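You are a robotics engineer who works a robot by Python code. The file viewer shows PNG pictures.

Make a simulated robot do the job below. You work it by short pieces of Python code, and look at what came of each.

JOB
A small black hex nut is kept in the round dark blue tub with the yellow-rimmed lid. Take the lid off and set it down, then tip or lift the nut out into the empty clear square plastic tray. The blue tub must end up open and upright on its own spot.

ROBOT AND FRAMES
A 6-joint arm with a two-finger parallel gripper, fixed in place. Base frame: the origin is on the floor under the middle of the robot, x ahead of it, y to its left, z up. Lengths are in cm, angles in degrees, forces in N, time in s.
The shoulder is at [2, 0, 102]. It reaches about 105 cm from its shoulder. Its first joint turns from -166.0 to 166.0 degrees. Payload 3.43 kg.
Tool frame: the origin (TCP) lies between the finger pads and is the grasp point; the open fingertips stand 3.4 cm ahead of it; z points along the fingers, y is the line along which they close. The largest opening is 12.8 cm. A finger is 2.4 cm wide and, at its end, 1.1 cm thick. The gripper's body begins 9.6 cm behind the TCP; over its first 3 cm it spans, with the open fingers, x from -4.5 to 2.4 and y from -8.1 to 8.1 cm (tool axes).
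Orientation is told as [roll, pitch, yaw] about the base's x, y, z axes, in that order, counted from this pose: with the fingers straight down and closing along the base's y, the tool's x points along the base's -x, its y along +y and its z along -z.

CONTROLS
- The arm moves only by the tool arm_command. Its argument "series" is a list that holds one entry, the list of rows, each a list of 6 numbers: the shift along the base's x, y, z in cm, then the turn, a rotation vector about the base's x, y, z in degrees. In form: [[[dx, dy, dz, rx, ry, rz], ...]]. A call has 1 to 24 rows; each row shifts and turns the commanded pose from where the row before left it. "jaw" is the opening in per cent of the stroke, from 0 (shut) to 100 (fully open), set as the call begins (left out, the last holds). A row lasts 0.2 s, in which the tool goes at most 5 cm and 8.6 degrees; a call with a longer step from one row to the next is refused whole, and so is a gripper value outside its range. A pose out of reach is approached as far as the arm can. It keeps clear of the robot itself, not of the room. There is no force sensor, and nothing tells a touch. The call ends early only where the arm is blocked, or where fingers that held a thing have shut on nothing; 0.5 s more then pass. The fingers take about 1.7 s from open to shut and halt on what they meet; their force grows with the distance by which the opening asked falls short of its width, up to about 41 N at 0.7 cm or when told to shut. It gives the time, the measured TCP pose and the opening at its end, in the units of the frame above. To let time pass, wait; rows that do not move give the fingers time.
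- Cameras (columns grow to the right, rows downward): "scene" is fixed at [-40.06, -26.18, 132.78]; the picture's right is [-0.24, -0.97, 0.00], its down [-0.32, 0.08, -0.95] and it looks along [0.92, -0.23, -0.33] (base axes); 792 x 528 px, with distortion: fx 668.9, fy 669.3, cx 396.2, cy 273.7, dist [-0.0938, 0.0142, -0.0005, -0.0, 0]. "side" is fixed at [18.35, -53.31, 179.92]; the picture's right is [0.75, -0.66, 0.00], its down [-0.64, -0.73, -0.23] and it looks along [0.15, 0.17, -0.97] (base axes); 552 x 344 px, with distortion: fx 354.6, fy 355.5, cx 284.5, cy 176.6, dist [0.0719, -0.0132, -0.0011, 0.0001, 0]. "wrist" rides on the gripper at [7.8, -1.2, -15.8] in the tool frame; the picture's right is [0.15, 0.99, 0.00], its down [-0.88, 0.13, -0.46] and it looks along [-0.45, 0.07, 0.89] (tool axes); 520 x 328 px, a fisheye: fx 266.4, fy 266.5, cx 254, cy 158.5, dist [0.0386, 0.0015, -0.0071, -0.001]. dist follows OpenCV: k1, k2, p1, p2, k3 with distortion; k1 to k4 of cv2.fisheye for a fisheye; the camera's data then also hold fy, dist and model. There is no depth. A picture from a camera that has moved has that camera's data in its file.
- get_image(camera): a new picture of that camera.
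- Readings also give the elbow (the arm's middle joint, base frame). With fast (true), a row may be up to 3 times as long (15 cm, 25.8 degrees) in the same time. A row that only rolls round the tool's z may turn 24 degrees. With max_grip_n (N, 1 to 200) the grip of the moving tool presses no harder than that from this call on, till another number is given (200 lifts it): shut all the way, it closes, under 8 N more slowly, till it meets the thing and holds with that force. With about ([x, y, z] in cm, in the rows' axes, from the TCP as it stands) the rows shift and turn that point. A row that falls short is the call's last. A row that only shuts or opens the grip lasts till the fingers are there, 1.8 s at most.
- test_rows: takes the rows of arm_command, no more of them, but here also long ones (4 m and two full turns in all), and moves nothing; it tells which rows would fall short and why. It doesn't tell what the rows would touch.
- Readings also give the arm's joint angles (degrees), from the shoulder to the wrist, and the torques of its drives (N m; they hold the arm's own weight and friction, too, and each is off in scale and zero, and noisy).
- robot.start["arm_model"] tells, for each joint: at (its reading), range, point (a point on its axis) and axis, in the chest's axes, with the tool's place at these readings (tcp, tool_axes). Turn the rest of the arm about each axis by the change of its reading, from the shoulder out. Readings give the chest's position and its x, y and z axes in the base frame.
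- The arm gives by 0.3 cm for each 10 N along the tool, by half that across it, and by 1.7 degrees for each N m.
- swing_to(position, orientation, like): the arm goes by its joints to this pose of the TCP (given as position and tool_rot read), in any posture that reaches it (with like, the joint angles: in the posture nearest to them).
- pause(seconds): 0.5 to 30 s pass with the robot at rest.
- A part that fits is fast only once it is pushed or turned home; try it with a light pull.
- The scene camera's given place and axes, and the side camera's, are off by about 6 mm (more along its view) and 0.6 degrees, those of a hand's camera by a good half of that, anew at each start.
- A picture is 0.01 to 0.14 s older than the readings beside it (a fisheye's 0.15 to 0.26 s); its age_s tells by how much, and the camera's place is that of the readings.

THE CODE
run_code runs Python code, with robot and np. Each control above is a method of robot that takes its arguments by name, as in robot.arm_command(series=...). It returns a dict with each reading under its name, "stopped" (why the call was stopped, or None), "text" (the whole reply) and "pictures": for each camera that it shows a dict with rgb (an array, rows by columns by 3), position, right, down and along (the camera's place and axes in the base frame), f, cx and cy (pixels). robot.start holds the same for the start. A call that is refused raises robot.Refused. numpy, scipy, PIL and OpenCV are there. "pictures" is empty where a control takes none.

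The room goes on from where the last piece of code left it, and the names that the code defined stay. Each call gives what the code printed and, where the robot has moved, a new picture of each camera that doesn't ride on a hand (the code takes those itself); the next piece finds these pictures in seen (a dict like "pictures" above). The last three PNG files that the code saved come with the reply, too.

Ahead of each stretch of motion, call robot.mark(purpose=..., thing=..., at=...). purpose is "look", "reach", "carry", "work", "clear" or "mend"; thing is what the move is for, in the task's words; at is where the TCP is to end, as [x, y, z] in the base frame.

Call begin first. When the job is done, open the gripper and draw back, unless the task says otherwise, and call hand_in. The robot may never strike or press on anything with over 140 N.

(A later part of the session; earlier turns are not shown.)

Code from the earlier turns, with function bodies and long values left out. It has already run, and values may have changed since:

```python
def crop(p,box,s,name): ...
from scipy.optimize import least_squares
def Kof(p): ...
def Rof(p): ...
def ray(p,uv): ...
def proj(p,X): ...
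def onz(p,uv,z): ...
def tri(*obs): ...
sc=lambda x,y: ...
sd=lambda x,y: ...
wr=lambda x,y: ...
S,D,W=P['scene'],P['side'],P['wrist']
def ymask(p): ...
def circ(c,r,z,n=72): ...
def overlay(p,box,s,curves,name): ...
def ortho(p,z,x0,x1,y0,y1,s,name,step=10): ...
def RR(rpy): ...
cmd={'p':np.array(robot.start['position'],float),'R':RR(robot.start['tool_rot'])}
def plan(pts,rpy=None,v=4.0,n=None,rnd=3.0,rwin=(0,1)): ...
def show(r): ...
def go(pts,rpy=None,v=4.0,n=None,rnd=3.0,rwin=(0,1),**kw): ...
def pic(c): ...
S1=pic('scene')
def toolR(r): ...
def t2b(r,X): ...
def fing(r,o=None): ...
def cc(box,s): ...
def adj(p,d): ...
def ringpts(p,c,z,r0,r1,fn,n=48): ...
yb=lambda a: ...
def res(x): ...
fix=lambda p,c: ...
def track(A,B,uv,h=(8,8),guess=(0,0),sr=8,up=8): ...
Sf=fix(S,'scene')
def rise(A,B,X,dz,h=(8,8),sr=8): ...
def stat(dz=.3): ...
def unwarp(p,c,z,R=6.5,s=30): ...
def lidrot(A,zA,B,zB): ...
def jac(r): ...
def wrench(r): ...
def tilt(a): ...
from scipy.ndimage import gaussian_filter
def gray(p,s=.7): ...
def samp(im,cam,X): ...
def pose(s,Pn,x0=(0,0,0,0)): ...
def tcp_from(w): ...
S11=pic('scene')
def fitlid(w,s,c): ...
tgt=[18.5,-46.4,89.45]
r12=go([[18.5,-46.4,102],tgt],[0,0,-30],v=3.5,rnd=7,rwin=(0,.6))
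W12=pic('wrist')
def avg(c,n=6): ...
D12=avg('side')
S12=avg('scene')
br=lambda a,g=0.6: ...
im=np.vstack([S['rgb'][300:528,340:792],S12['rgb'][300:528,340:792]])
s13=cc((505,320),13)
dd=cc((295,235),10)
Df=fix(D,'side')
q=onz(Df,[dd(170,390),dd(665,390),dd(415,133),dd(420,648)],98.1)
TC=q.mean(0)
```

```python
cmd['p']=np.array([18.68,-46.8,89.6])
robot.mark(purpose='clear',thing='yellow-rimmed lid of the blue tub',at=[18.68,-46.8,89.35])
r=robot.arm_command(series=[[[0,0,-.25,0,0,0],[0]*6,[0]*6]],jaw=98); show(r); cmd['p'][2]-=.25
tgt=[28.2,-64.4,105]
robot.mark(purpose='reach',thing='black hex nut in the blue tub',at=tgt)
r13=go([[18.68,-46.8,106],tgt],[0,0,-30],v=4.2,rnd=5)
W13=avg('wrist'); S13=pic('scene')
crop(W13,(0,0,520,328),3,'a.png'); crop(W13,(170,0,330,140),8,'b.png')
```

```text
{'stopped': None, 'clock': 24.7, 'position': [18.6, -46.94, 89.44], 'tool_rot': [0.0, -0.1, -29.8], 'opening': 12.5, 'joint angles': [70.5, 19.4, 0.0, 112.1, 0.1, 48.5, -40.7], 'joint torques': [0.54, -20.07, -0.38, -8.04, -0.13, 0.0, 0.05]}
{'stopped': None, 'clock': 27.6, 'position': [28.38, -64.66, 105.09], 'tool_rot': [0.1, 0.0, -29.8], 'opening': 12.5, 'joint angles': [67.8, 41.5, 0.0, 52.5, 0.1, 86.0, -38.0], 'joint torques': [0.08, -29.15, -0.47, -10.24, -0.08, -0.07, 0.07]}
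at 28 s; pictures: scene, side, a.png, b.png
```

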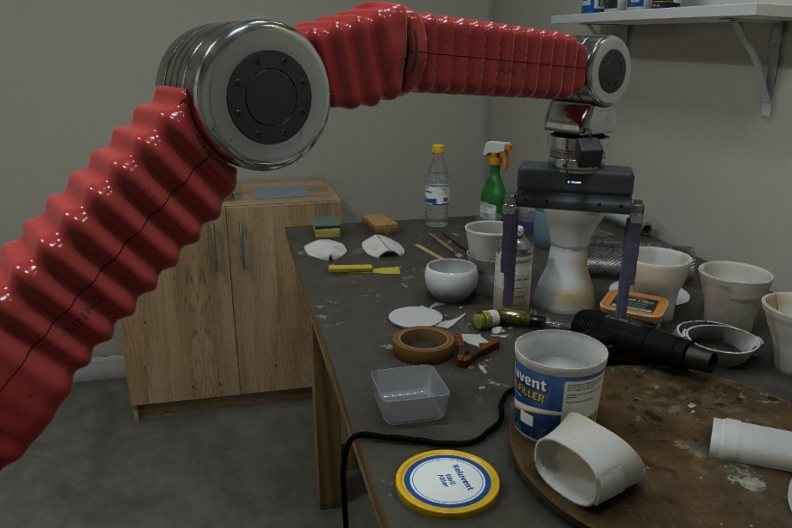

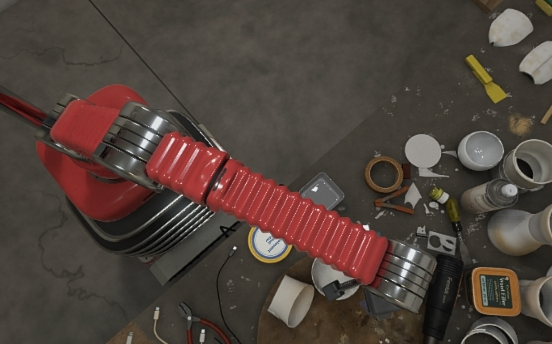

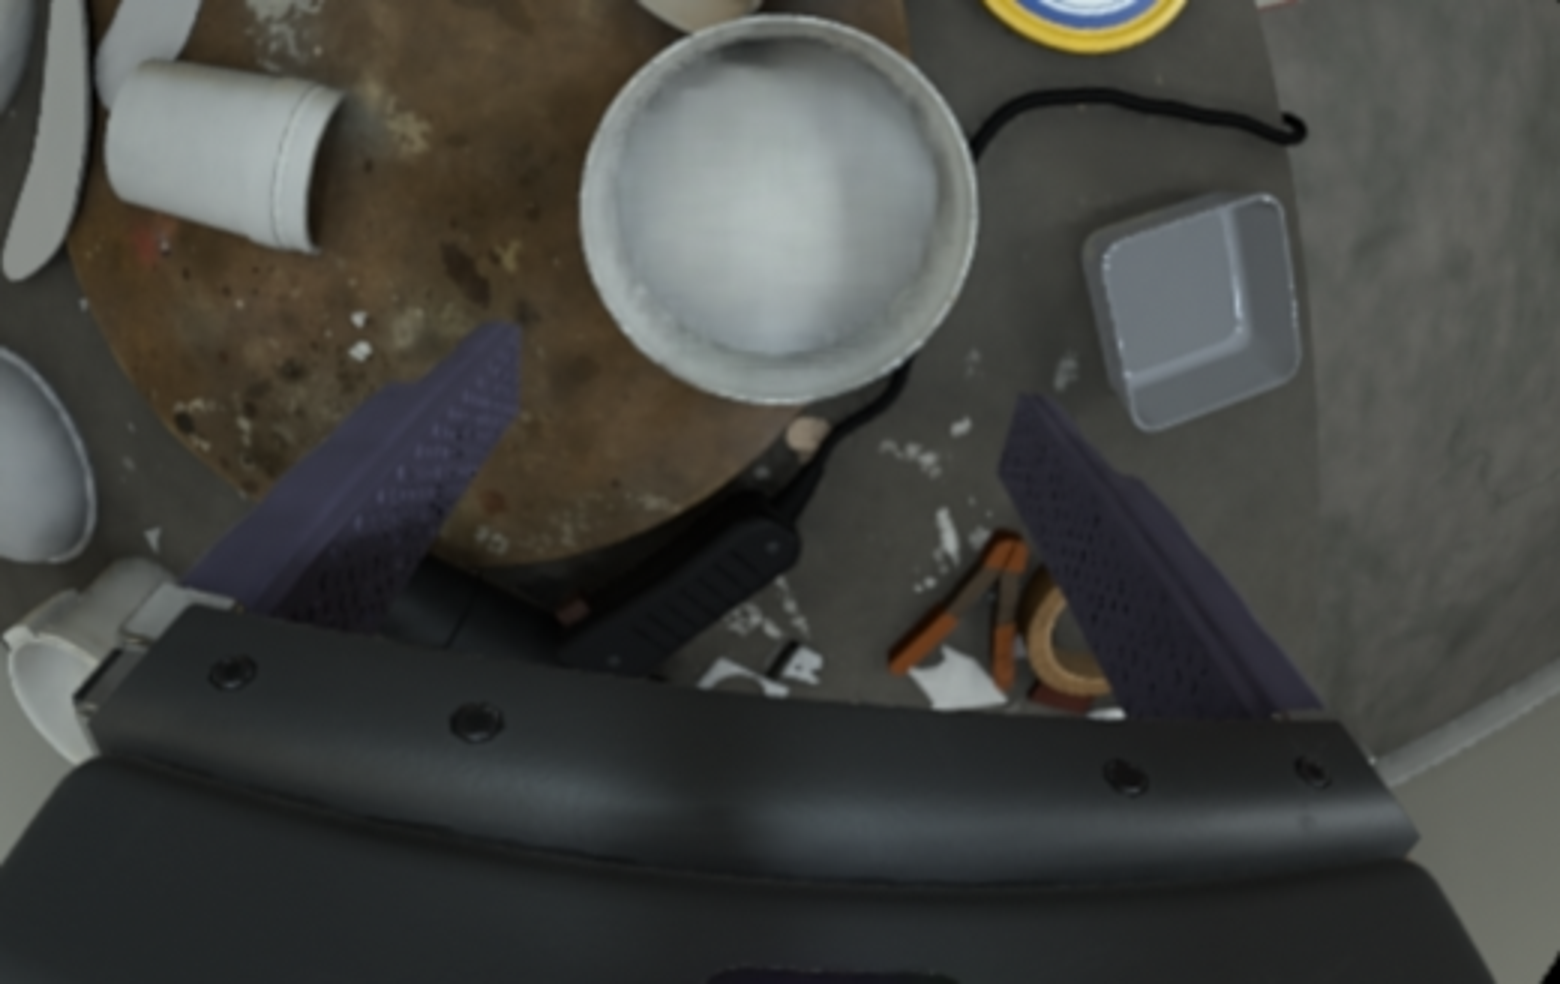

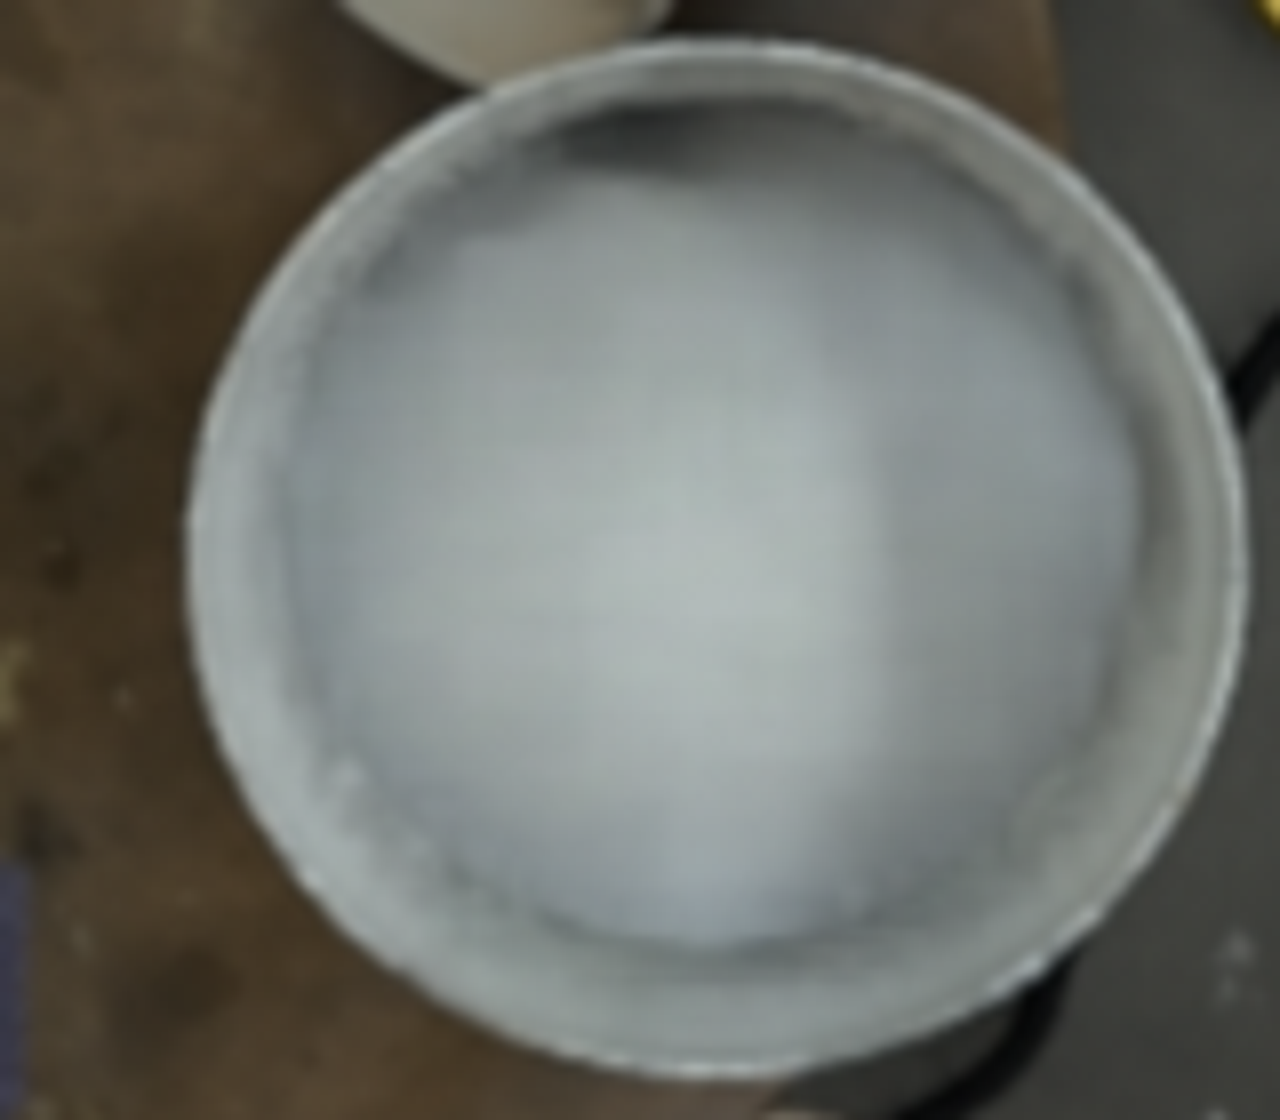

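```python
def dif(A,B):
    a=gaussian_filter(A['rgb'].mean(2),.7); b=gaussian_filter(B['rgb'].mean(2),.7)
    d=np.log((b+8)/(a+8)); d-=gaussian_filter(d,8); return np.clip(128+d*300,0,255).astype(np.uint8)
crop(dif(D,D12),(0,0,552,344),3,'a.png'); crop(dif(S1,S13),(280,200,792,528),3,'b.png')
a=W13['rgb'][0:140,185:335].astype(float).mean(2); hp=a-gaussian_filter(a,4)
crop(np.clip(128+hp*10,0,255).astype(np.uint8),(0,0,150,140),7,'c.png')
```

```text
at 28 s; pictures: a.png, b.png, c.png
```

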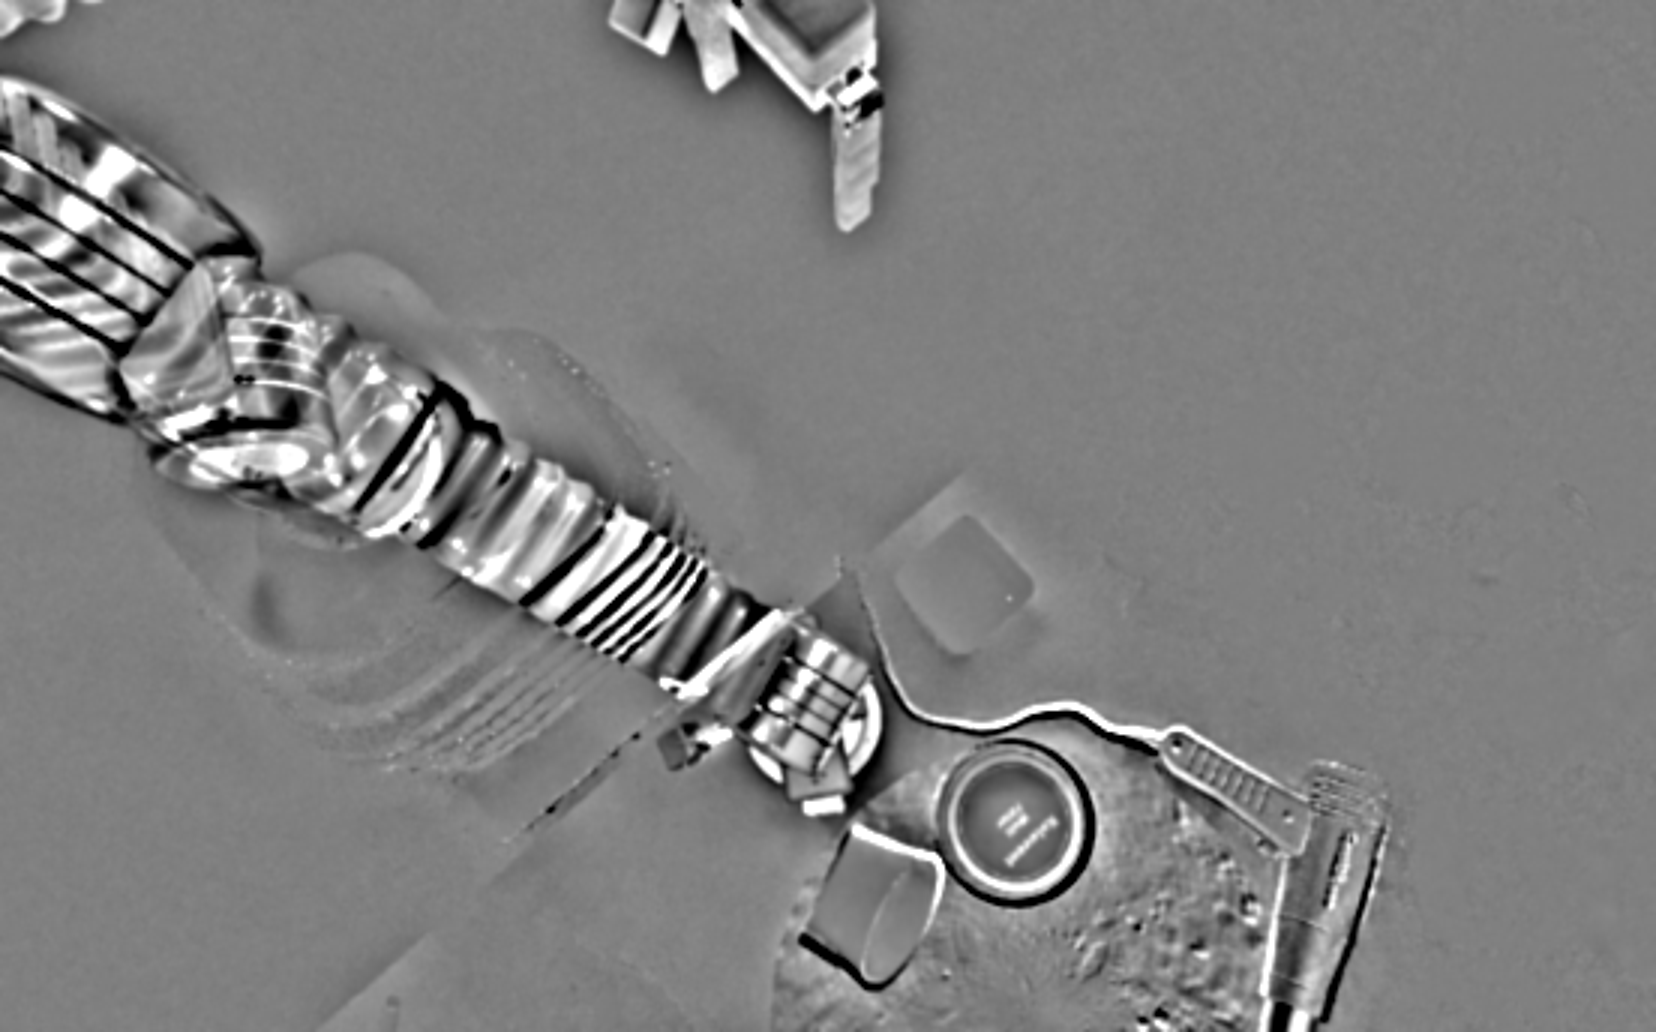

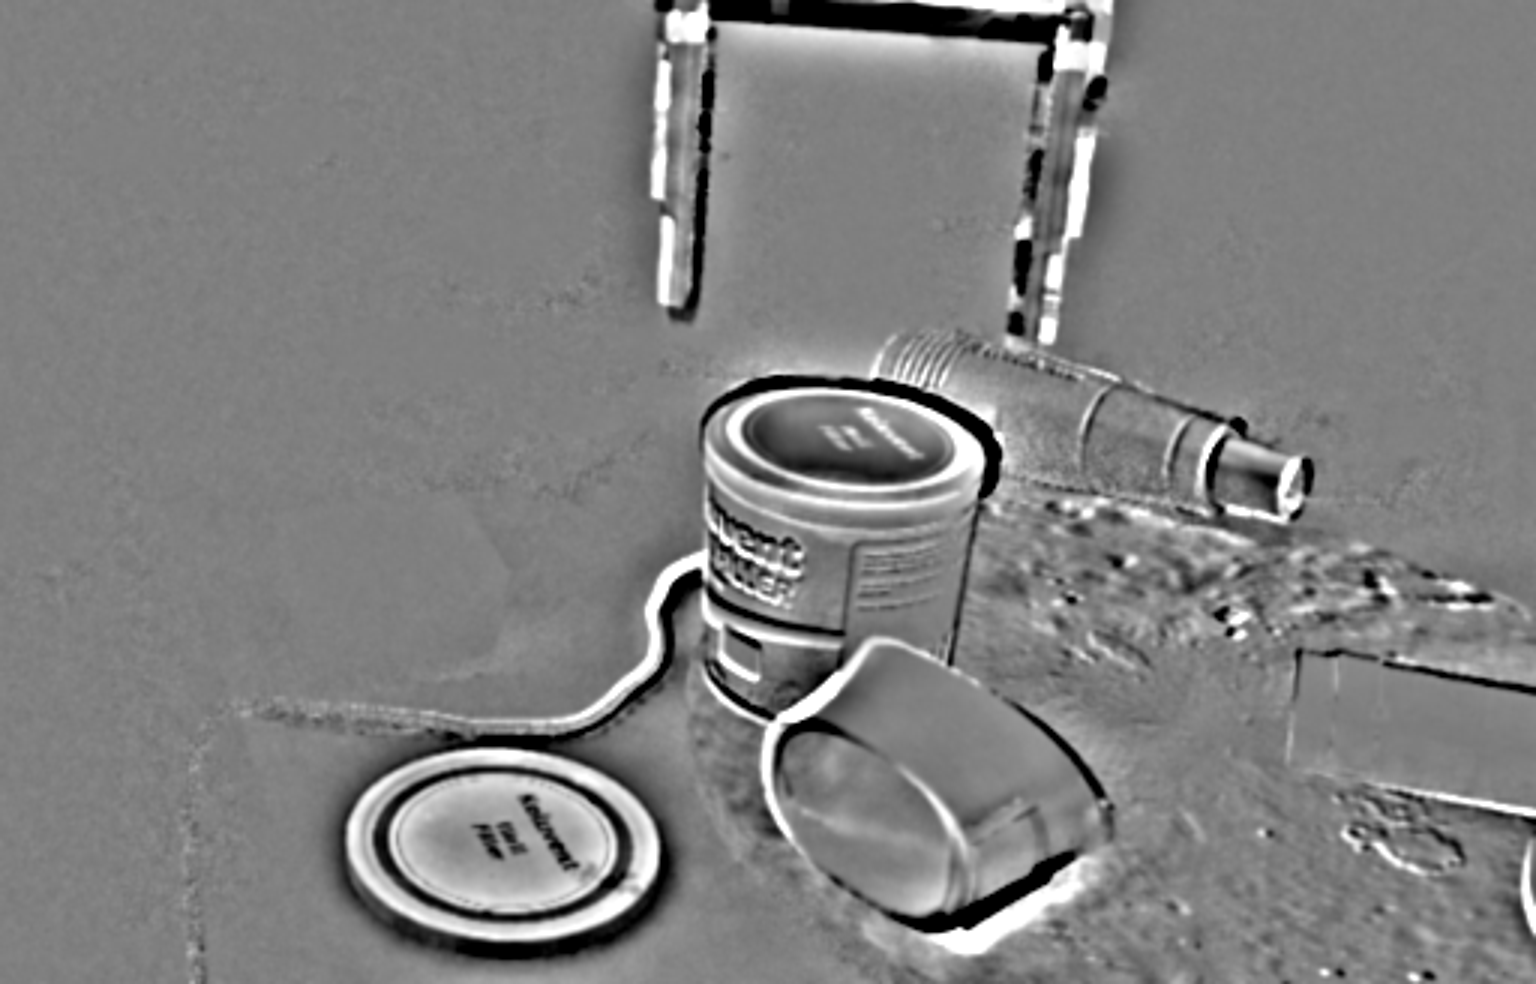

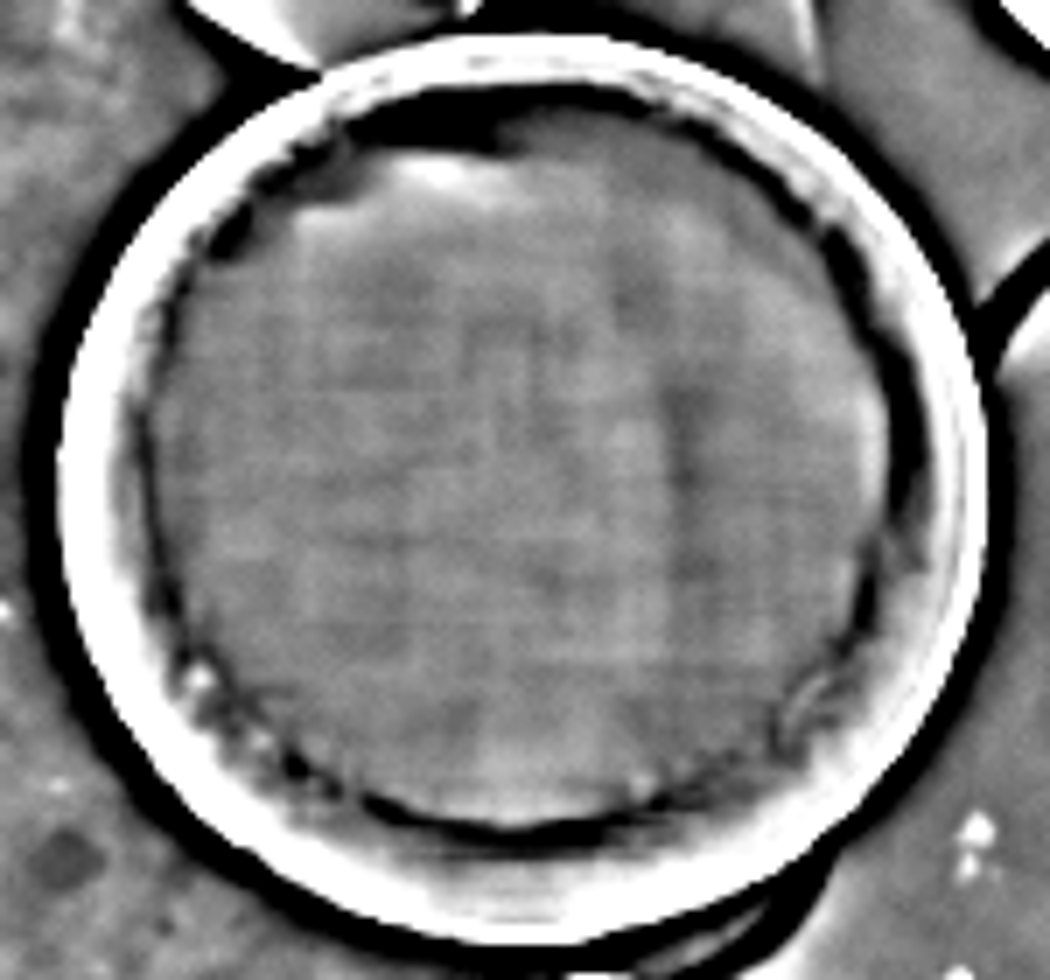

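```python
def fitrim(w,c,z=98.1):
    w=fix(w,'wrist'); e=ringpts(w,c,z,5.0,6.3,lambda a:-a[...,2]); q=onz(w,e,z)[:,:2]
    return least_squares(lambda x:np.linalg.norm(q-x[:2],axis=1)-x[2],[c[0],c[1],5.5],loss='soft_l1',f_scale=.05).x
TC=fitrim(W13,TC); print(TC)
cmd['p']=(np.array(r13['position'])+tcp_from(W13)[0])/2
tgt=[TC[0],TC[1],97.6]
robot.mark(purpose='reach',thing='black hex nut in the blue tub',at=tgt)
ra,_,_=plan([[TC[0],TC[1],102.6]],n=6)
rows=ra.tolist()+[[0,0,-a,0,0,0] for a in (1.0,1.4,1.2,.7,.4,.3)]
r14=robot.arm_command(series=[rows],jaw=45); show(r14); wrench(r14); cmd['p']=np.array(tgt)
W14=pic('wrist'); S14=pic('scene')
crop(W14,(130,20,390,230),5,'a.png'); crop(S14,(480,280,660,460),7,'b.png')
```

```text
[ 24.79 -62.86   5.52]
{'stopped': None, 'clock': 30.3, 'position': [24.9, -62.74, 97.65], 'tool_rot': [0.2, 0.0, -29.9], 'opening': 5.77, 'joint angles': [70.0, 37.4, 0.0, 70.3, 0.1, 72.5, -40.2], 'joint torques': [0.03, -28.26, -0.52, -9.78, -0.14, -0.08, 0.08]}
hand on world: Fu 0.8 Fa -0.7 Fz -0.5 | M_ax -0.24 M_u -0.21 Mz -0.02
at 30 s; pictures: scene, side, a.png, b.png
```

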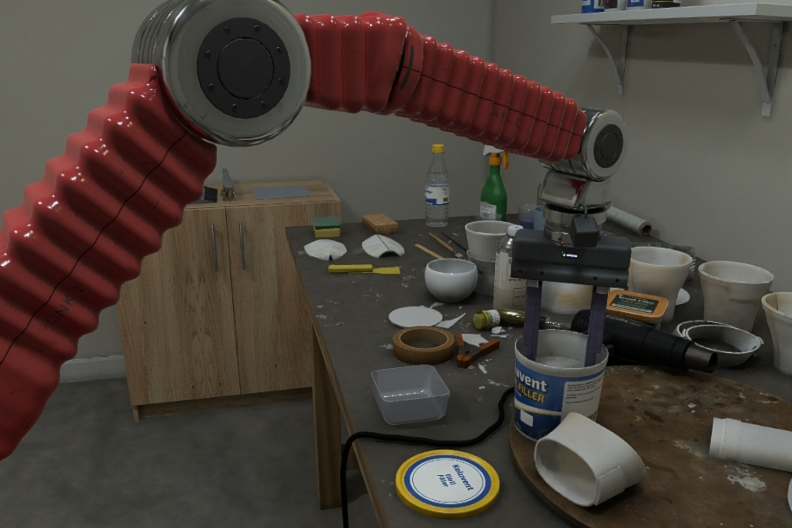

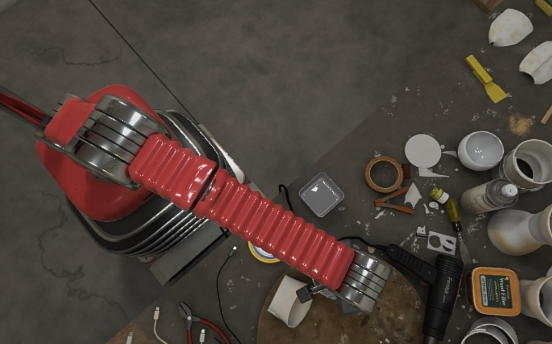

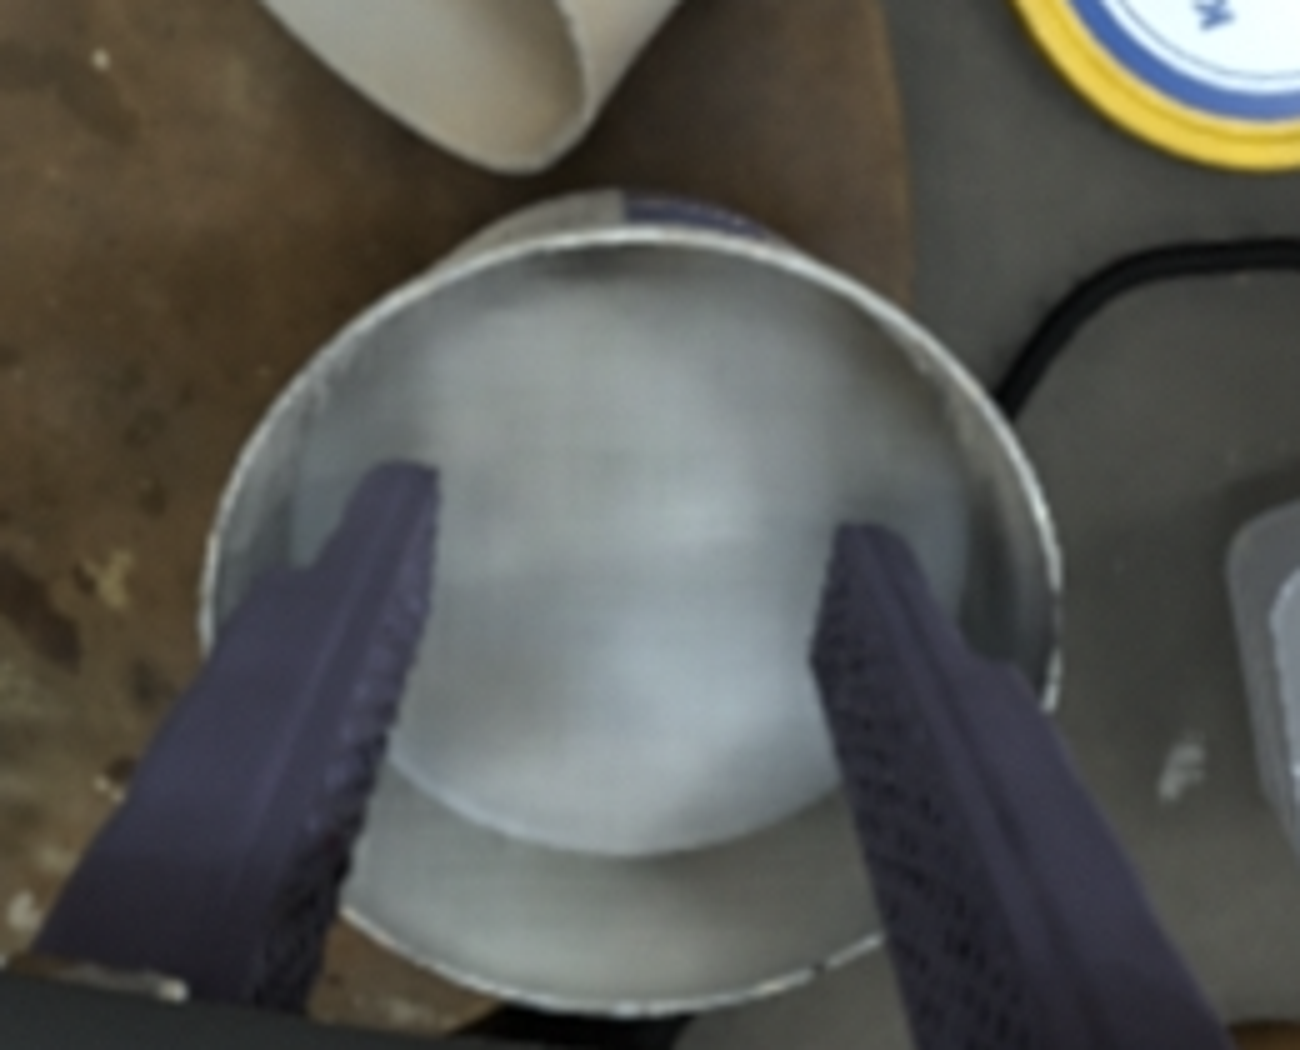

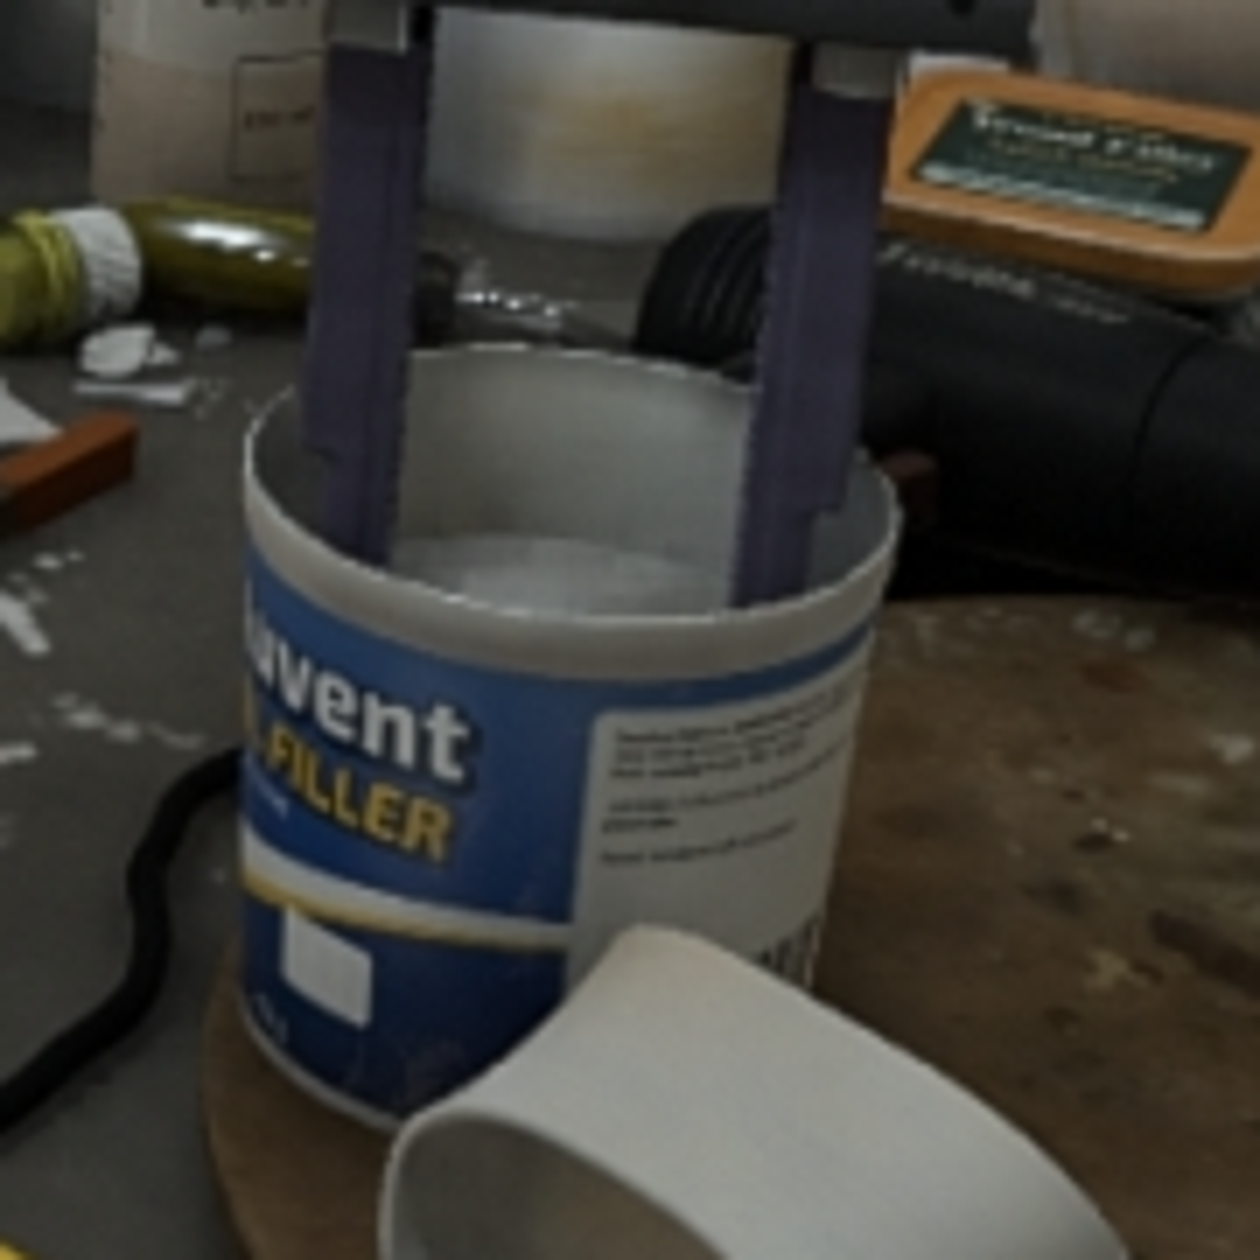

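```python
def fz(r): return -((r['joint torques'][1]+28.3)/0.668)
robot.mark(purpose='reach',thing='black hex nut in the blue tub',at=[TC[0],TC[1],91.4])
Ws=[]
for k in range(5):
    r=robot.arm_command(series=[[[0,0,-.62,0,0,0]]*2]); cmd['p'][2]-=1.24
    print(round(cmd['p'][2],2),r['position'],r['joint torques'],r['stopped']); Ws.append(pic('wrist'))
    if r['stopped'] or r['joint torques'][3]>-7.8 or r['position'][2]-cmd['p'][2]>0.35: break
r15=r; S15=pic('scene')
crop(np.hstack([w['rgb'][20:230,150:370] for w in (Ws[0],Ws[-1])]),(0,0,440,210),4,'a.png'); crop(S15,(480,280,660,460),7,'b.png')
```

```text
96.36 [24.96, -62.88, 96.26] [0.06, -29.09, -0.4, -9.9, -0.19, -0.07, 0.08] None
95.12 [24.82, -62.67, 95.02] [0.21, -27.74, -0.43, -10.38, -0.13, 0.06, 0.11] None
93.88 [24.71, -62.76, 93.88] [0.71, -28.73, -0.34, -9.75, -0.15, -0.08, 0.01] None
92.64 [24.7, -62.91, 92.64] [0.51, -28.91, -0.05, -9.6, -0.29, -0.19, 0.03] None
91.4 [24.64, -62.75, 91.43] [1.8, -29.19, -0.69, -10.1, -0.37, -0.31, 0.02] None
at 34 s; pictures: scene, side, a.png, b.png
```

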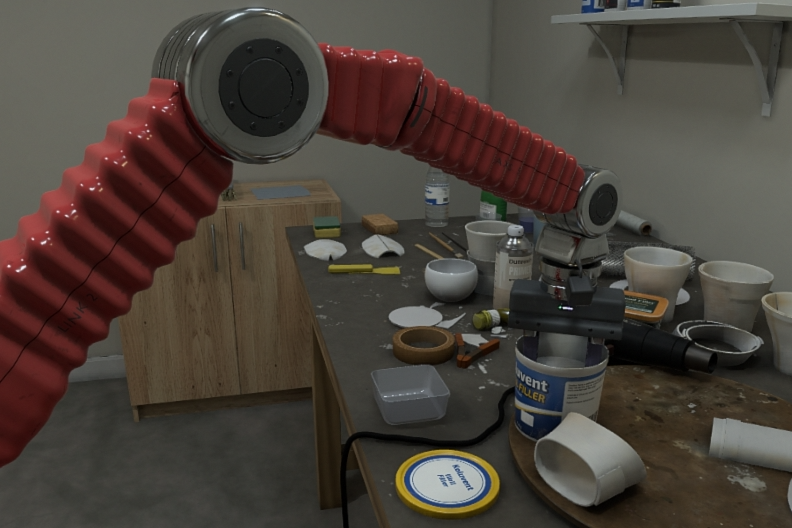

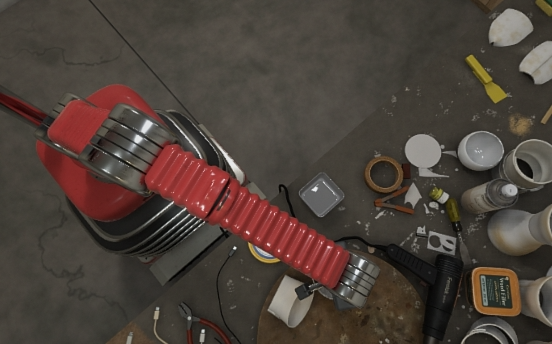

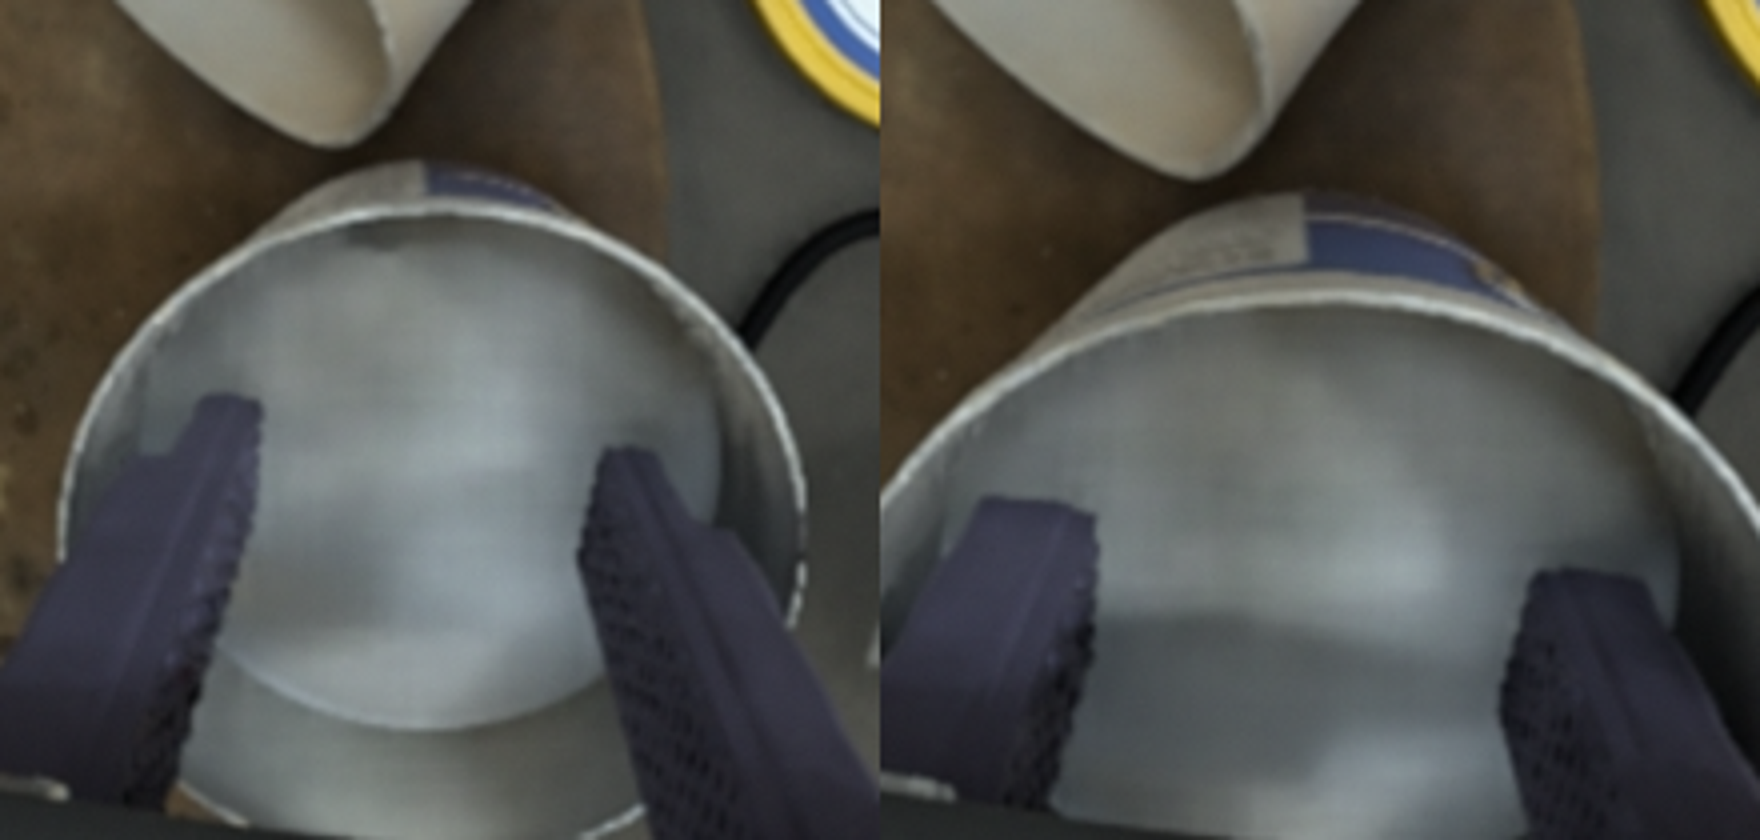

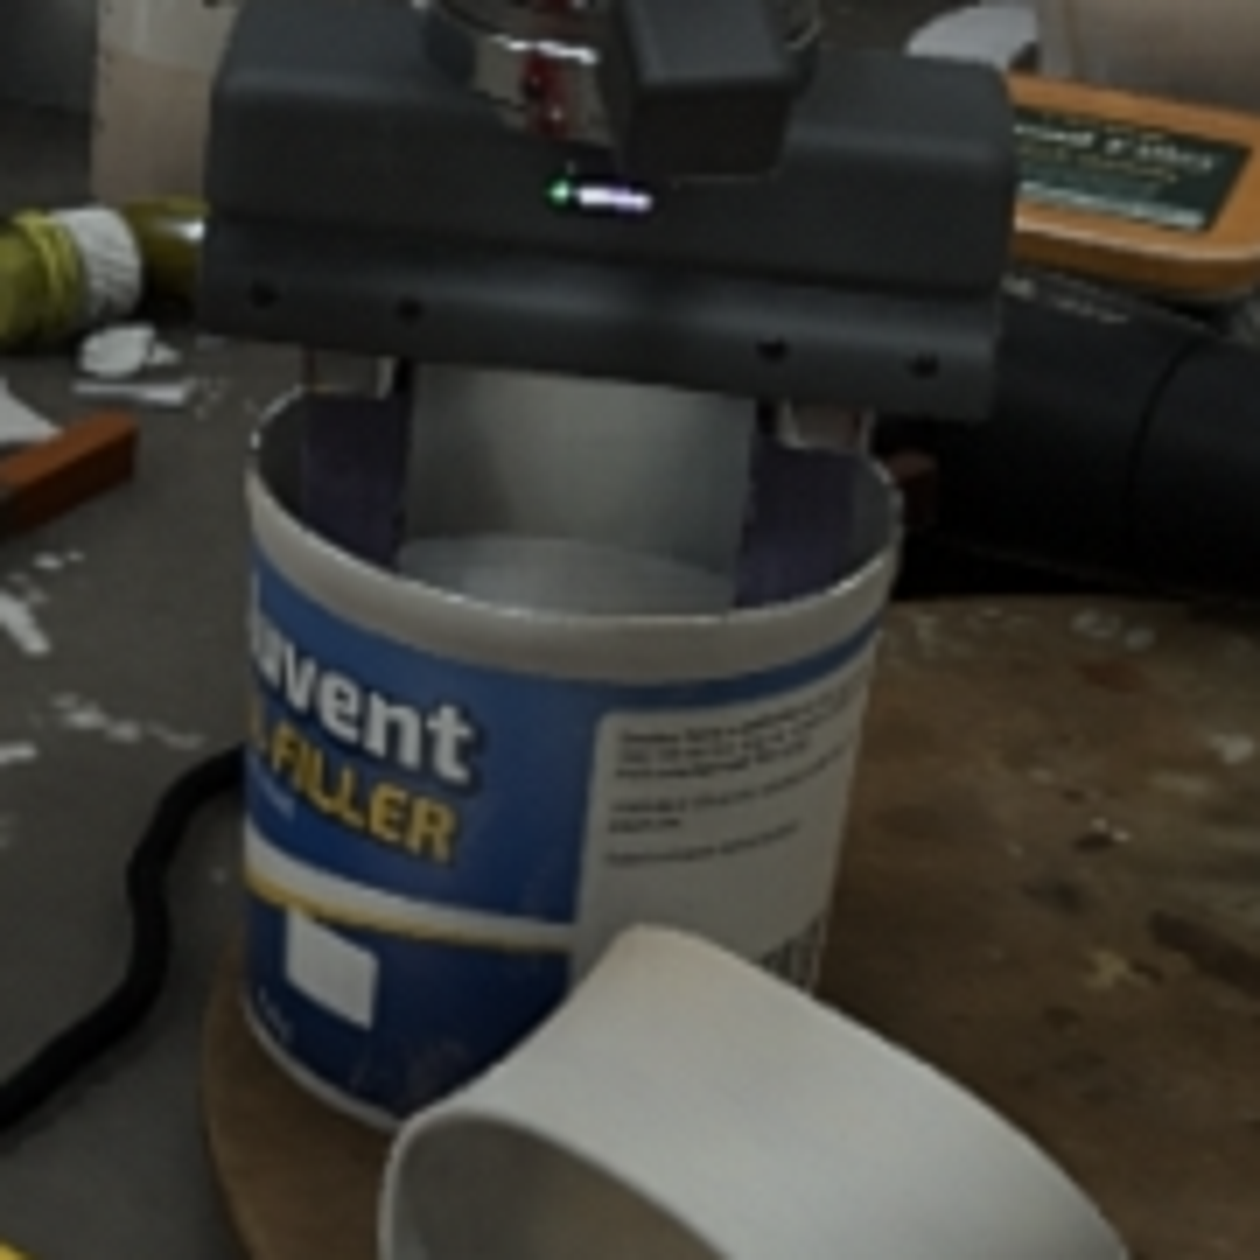

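```python
wrench(r15)
robot.mark(purpose='reach',thing='black hex nut in the blue tub',at=[TC[0],TC[1],91.0])
r=robot.arm_command(series=[[[0,0,-.2,0,0,0]]*2],jaw=42); cmd['p'][2]-=.4; show(r); wrench(r); print(cmd['p'])
```

```text
hand on world: Fu -0.4 Fa -3.5 Fz 0.4 | M_ax -0.26 M_u -0.95 Mz 0.04
{'stopped': None, 'clock': 35.0, 'position': [24.74, -62.78, 91.3], 'tool_rot': [0.0, -0.1, -29.8], 'opening': 5.34, 'joint angles': [70.1, 39.9, 0.0, 75.1, 0.1, 64.9, -40.4], 'joint torques': [1.36, -22.52, -0.37, -6.03, -0.41, 0.3, 0.05]}
hand on world: Fu 0.1 Fa -3.1 Fz -8.7 | M_ax -0.05 M_u -0.33 Mz 0.01
[ 24.79 -62.86  91.  ]
at 35 s; pictures: scene, side
```

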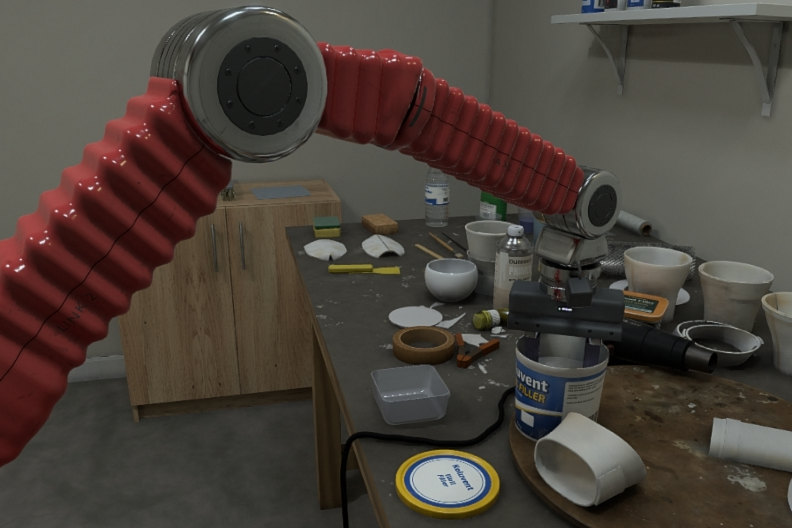

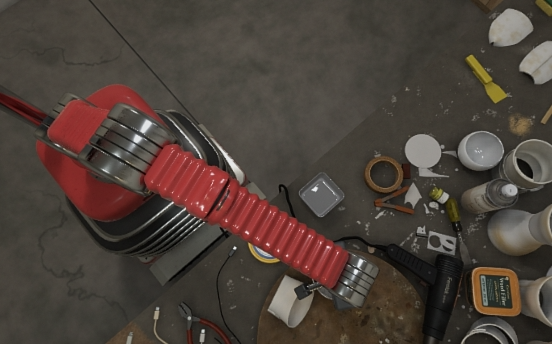

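```python
robot.mark(purpose='reach',thing='black hex nut in the blue tub',at=[TC[0],TC[1],91.38])
r=robot.arm_command(series=[[[0,0,.38,0,0,0]]+[[0]*6]*7],jaw=0,max_grip_n=12); cmd['p'][2]+=.38; show(r); wrench(r)
W16=pic('wrist'); crop(W16,(110,20,410,260),4,'a.png')
```

```text
{'stopped': None, 'clock': 37.1, 'position': [24.81, -62.74, 91.3], 'tool_rot': [0.0, 0.1, -29.7], 'opening': 2.95, 'joint angles': [70.0, 39.9, 0.0, 75.2, 0.0, 65.0, -40.3], 'joint torques': [0.1, -27.77, -0.44, -9.6, -0.16, -0.03, 0.08]}
hand on world: Fu 0.3 Fa -0.3 Fz -0.9 | M_ax -0.11 M_u -0.05 Mz -0.02
at 37 s; pictures: scene, side, a.png
```

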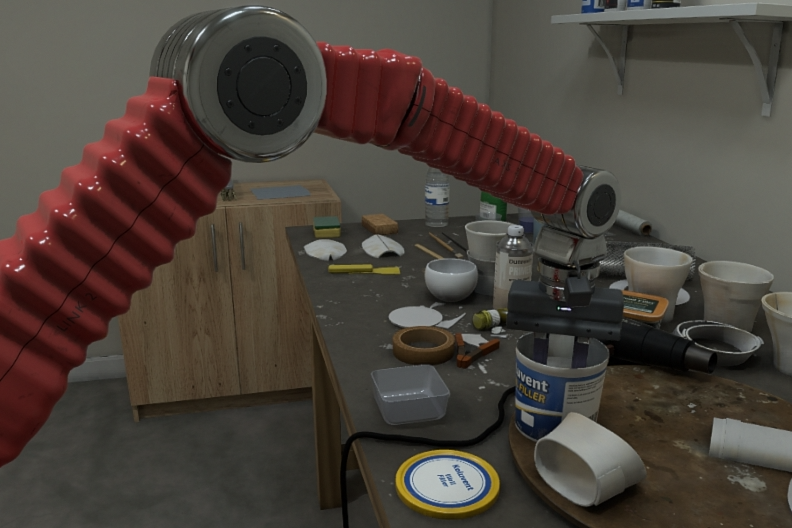

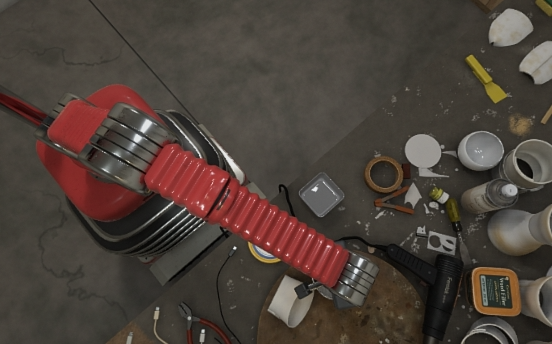

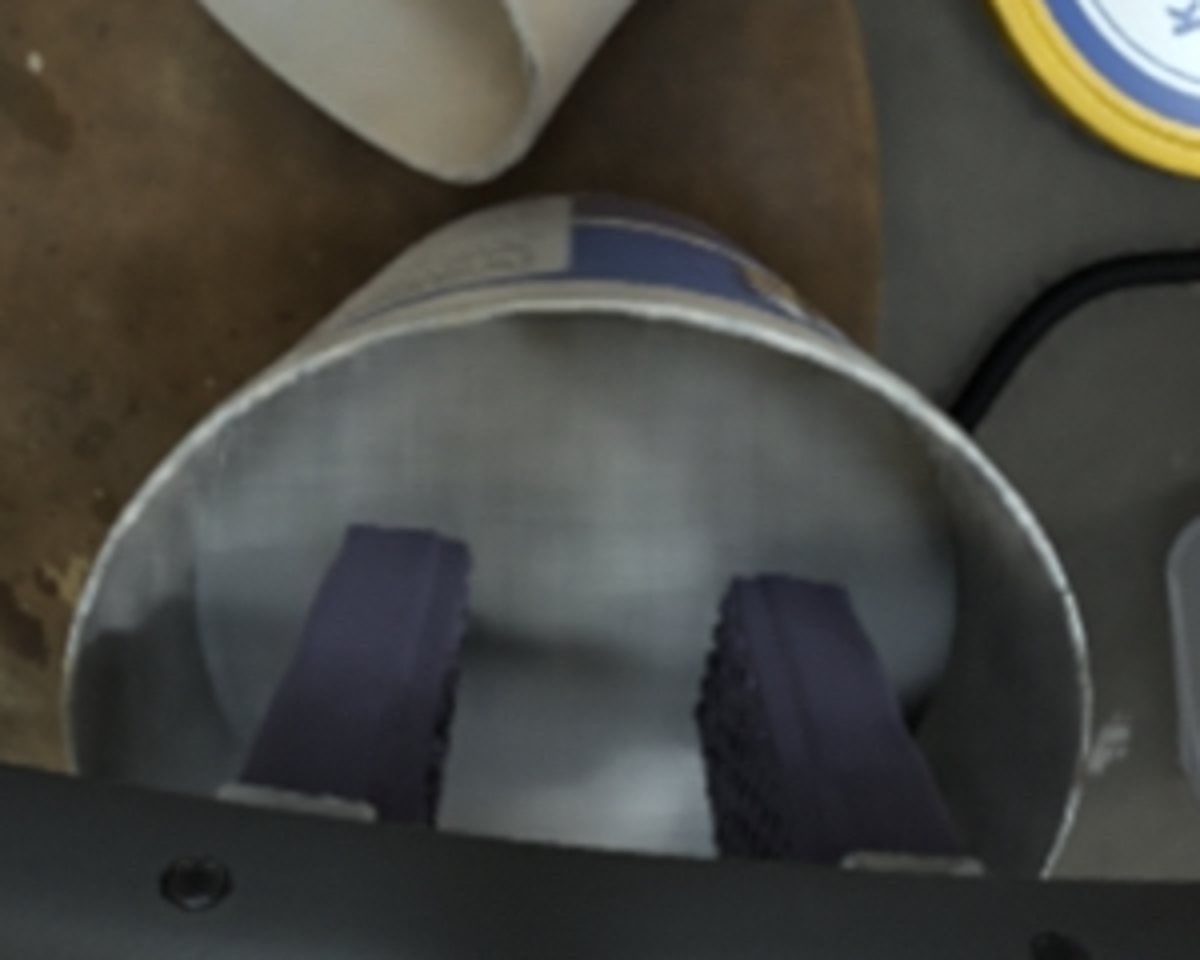

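```python
tgt=[TC[0],TC[1],103.5]
robot.mark(purpose='carry',thing='black hex nut',at=tgt)
r17=go([tgt],v=2.2,max_grip_n=18); wrench(r17)
W17=pic('wrist'); S17=pic('scene'); crop(W17,(0,0,520,328),3,'a.png'); crop(S17,(480,260,660,460),6,'b.png')
for nm,a,b in (('1',(85,330),(412,160)),('2',(328,302),(523,279)),('3',(398,415),(405,386)),('4',(135,445),(296,266))): print(tri((Sf,sc(*a)),(Df,sd(*b))))
```

```text
{'stopped': None, 'clock': 39.2, 'position': [24.75, -62.68, 103.58], 'tool_rot': [-0.1, 0.0, -29.7], 'opening': 0.0, 'joint angles': [70.1, 35.7, 0.0, 64.5, -0.1, 79.7, -40.3], 'joint torques': [0.57, -27.54, -0.32, -10.41, -0.12, 0.05, 0.03]}
hand on world: Fu -3.6 Fa 3.1 Fz 0.9 | M_ax 0.96 M_u 0.82 Mz 0.03
(array([ 40.18, -42.78,  89.65]), [np.float64(0.03), np.float64(0.03)])
(array([ 40.11, -51.33,  89.77]), [np.float64(0.12), np.float64(0.12)])
(array([ 31.88, -51.3 ,  89.74]), [np.float64(0.03), np.float64(0.03)])
(array([ 31.92, -42.82,  89.73]), [np.float64(0.2), np.float64(0.2)])
at 39 s; pictures: scene, side, a.png, b.png
```

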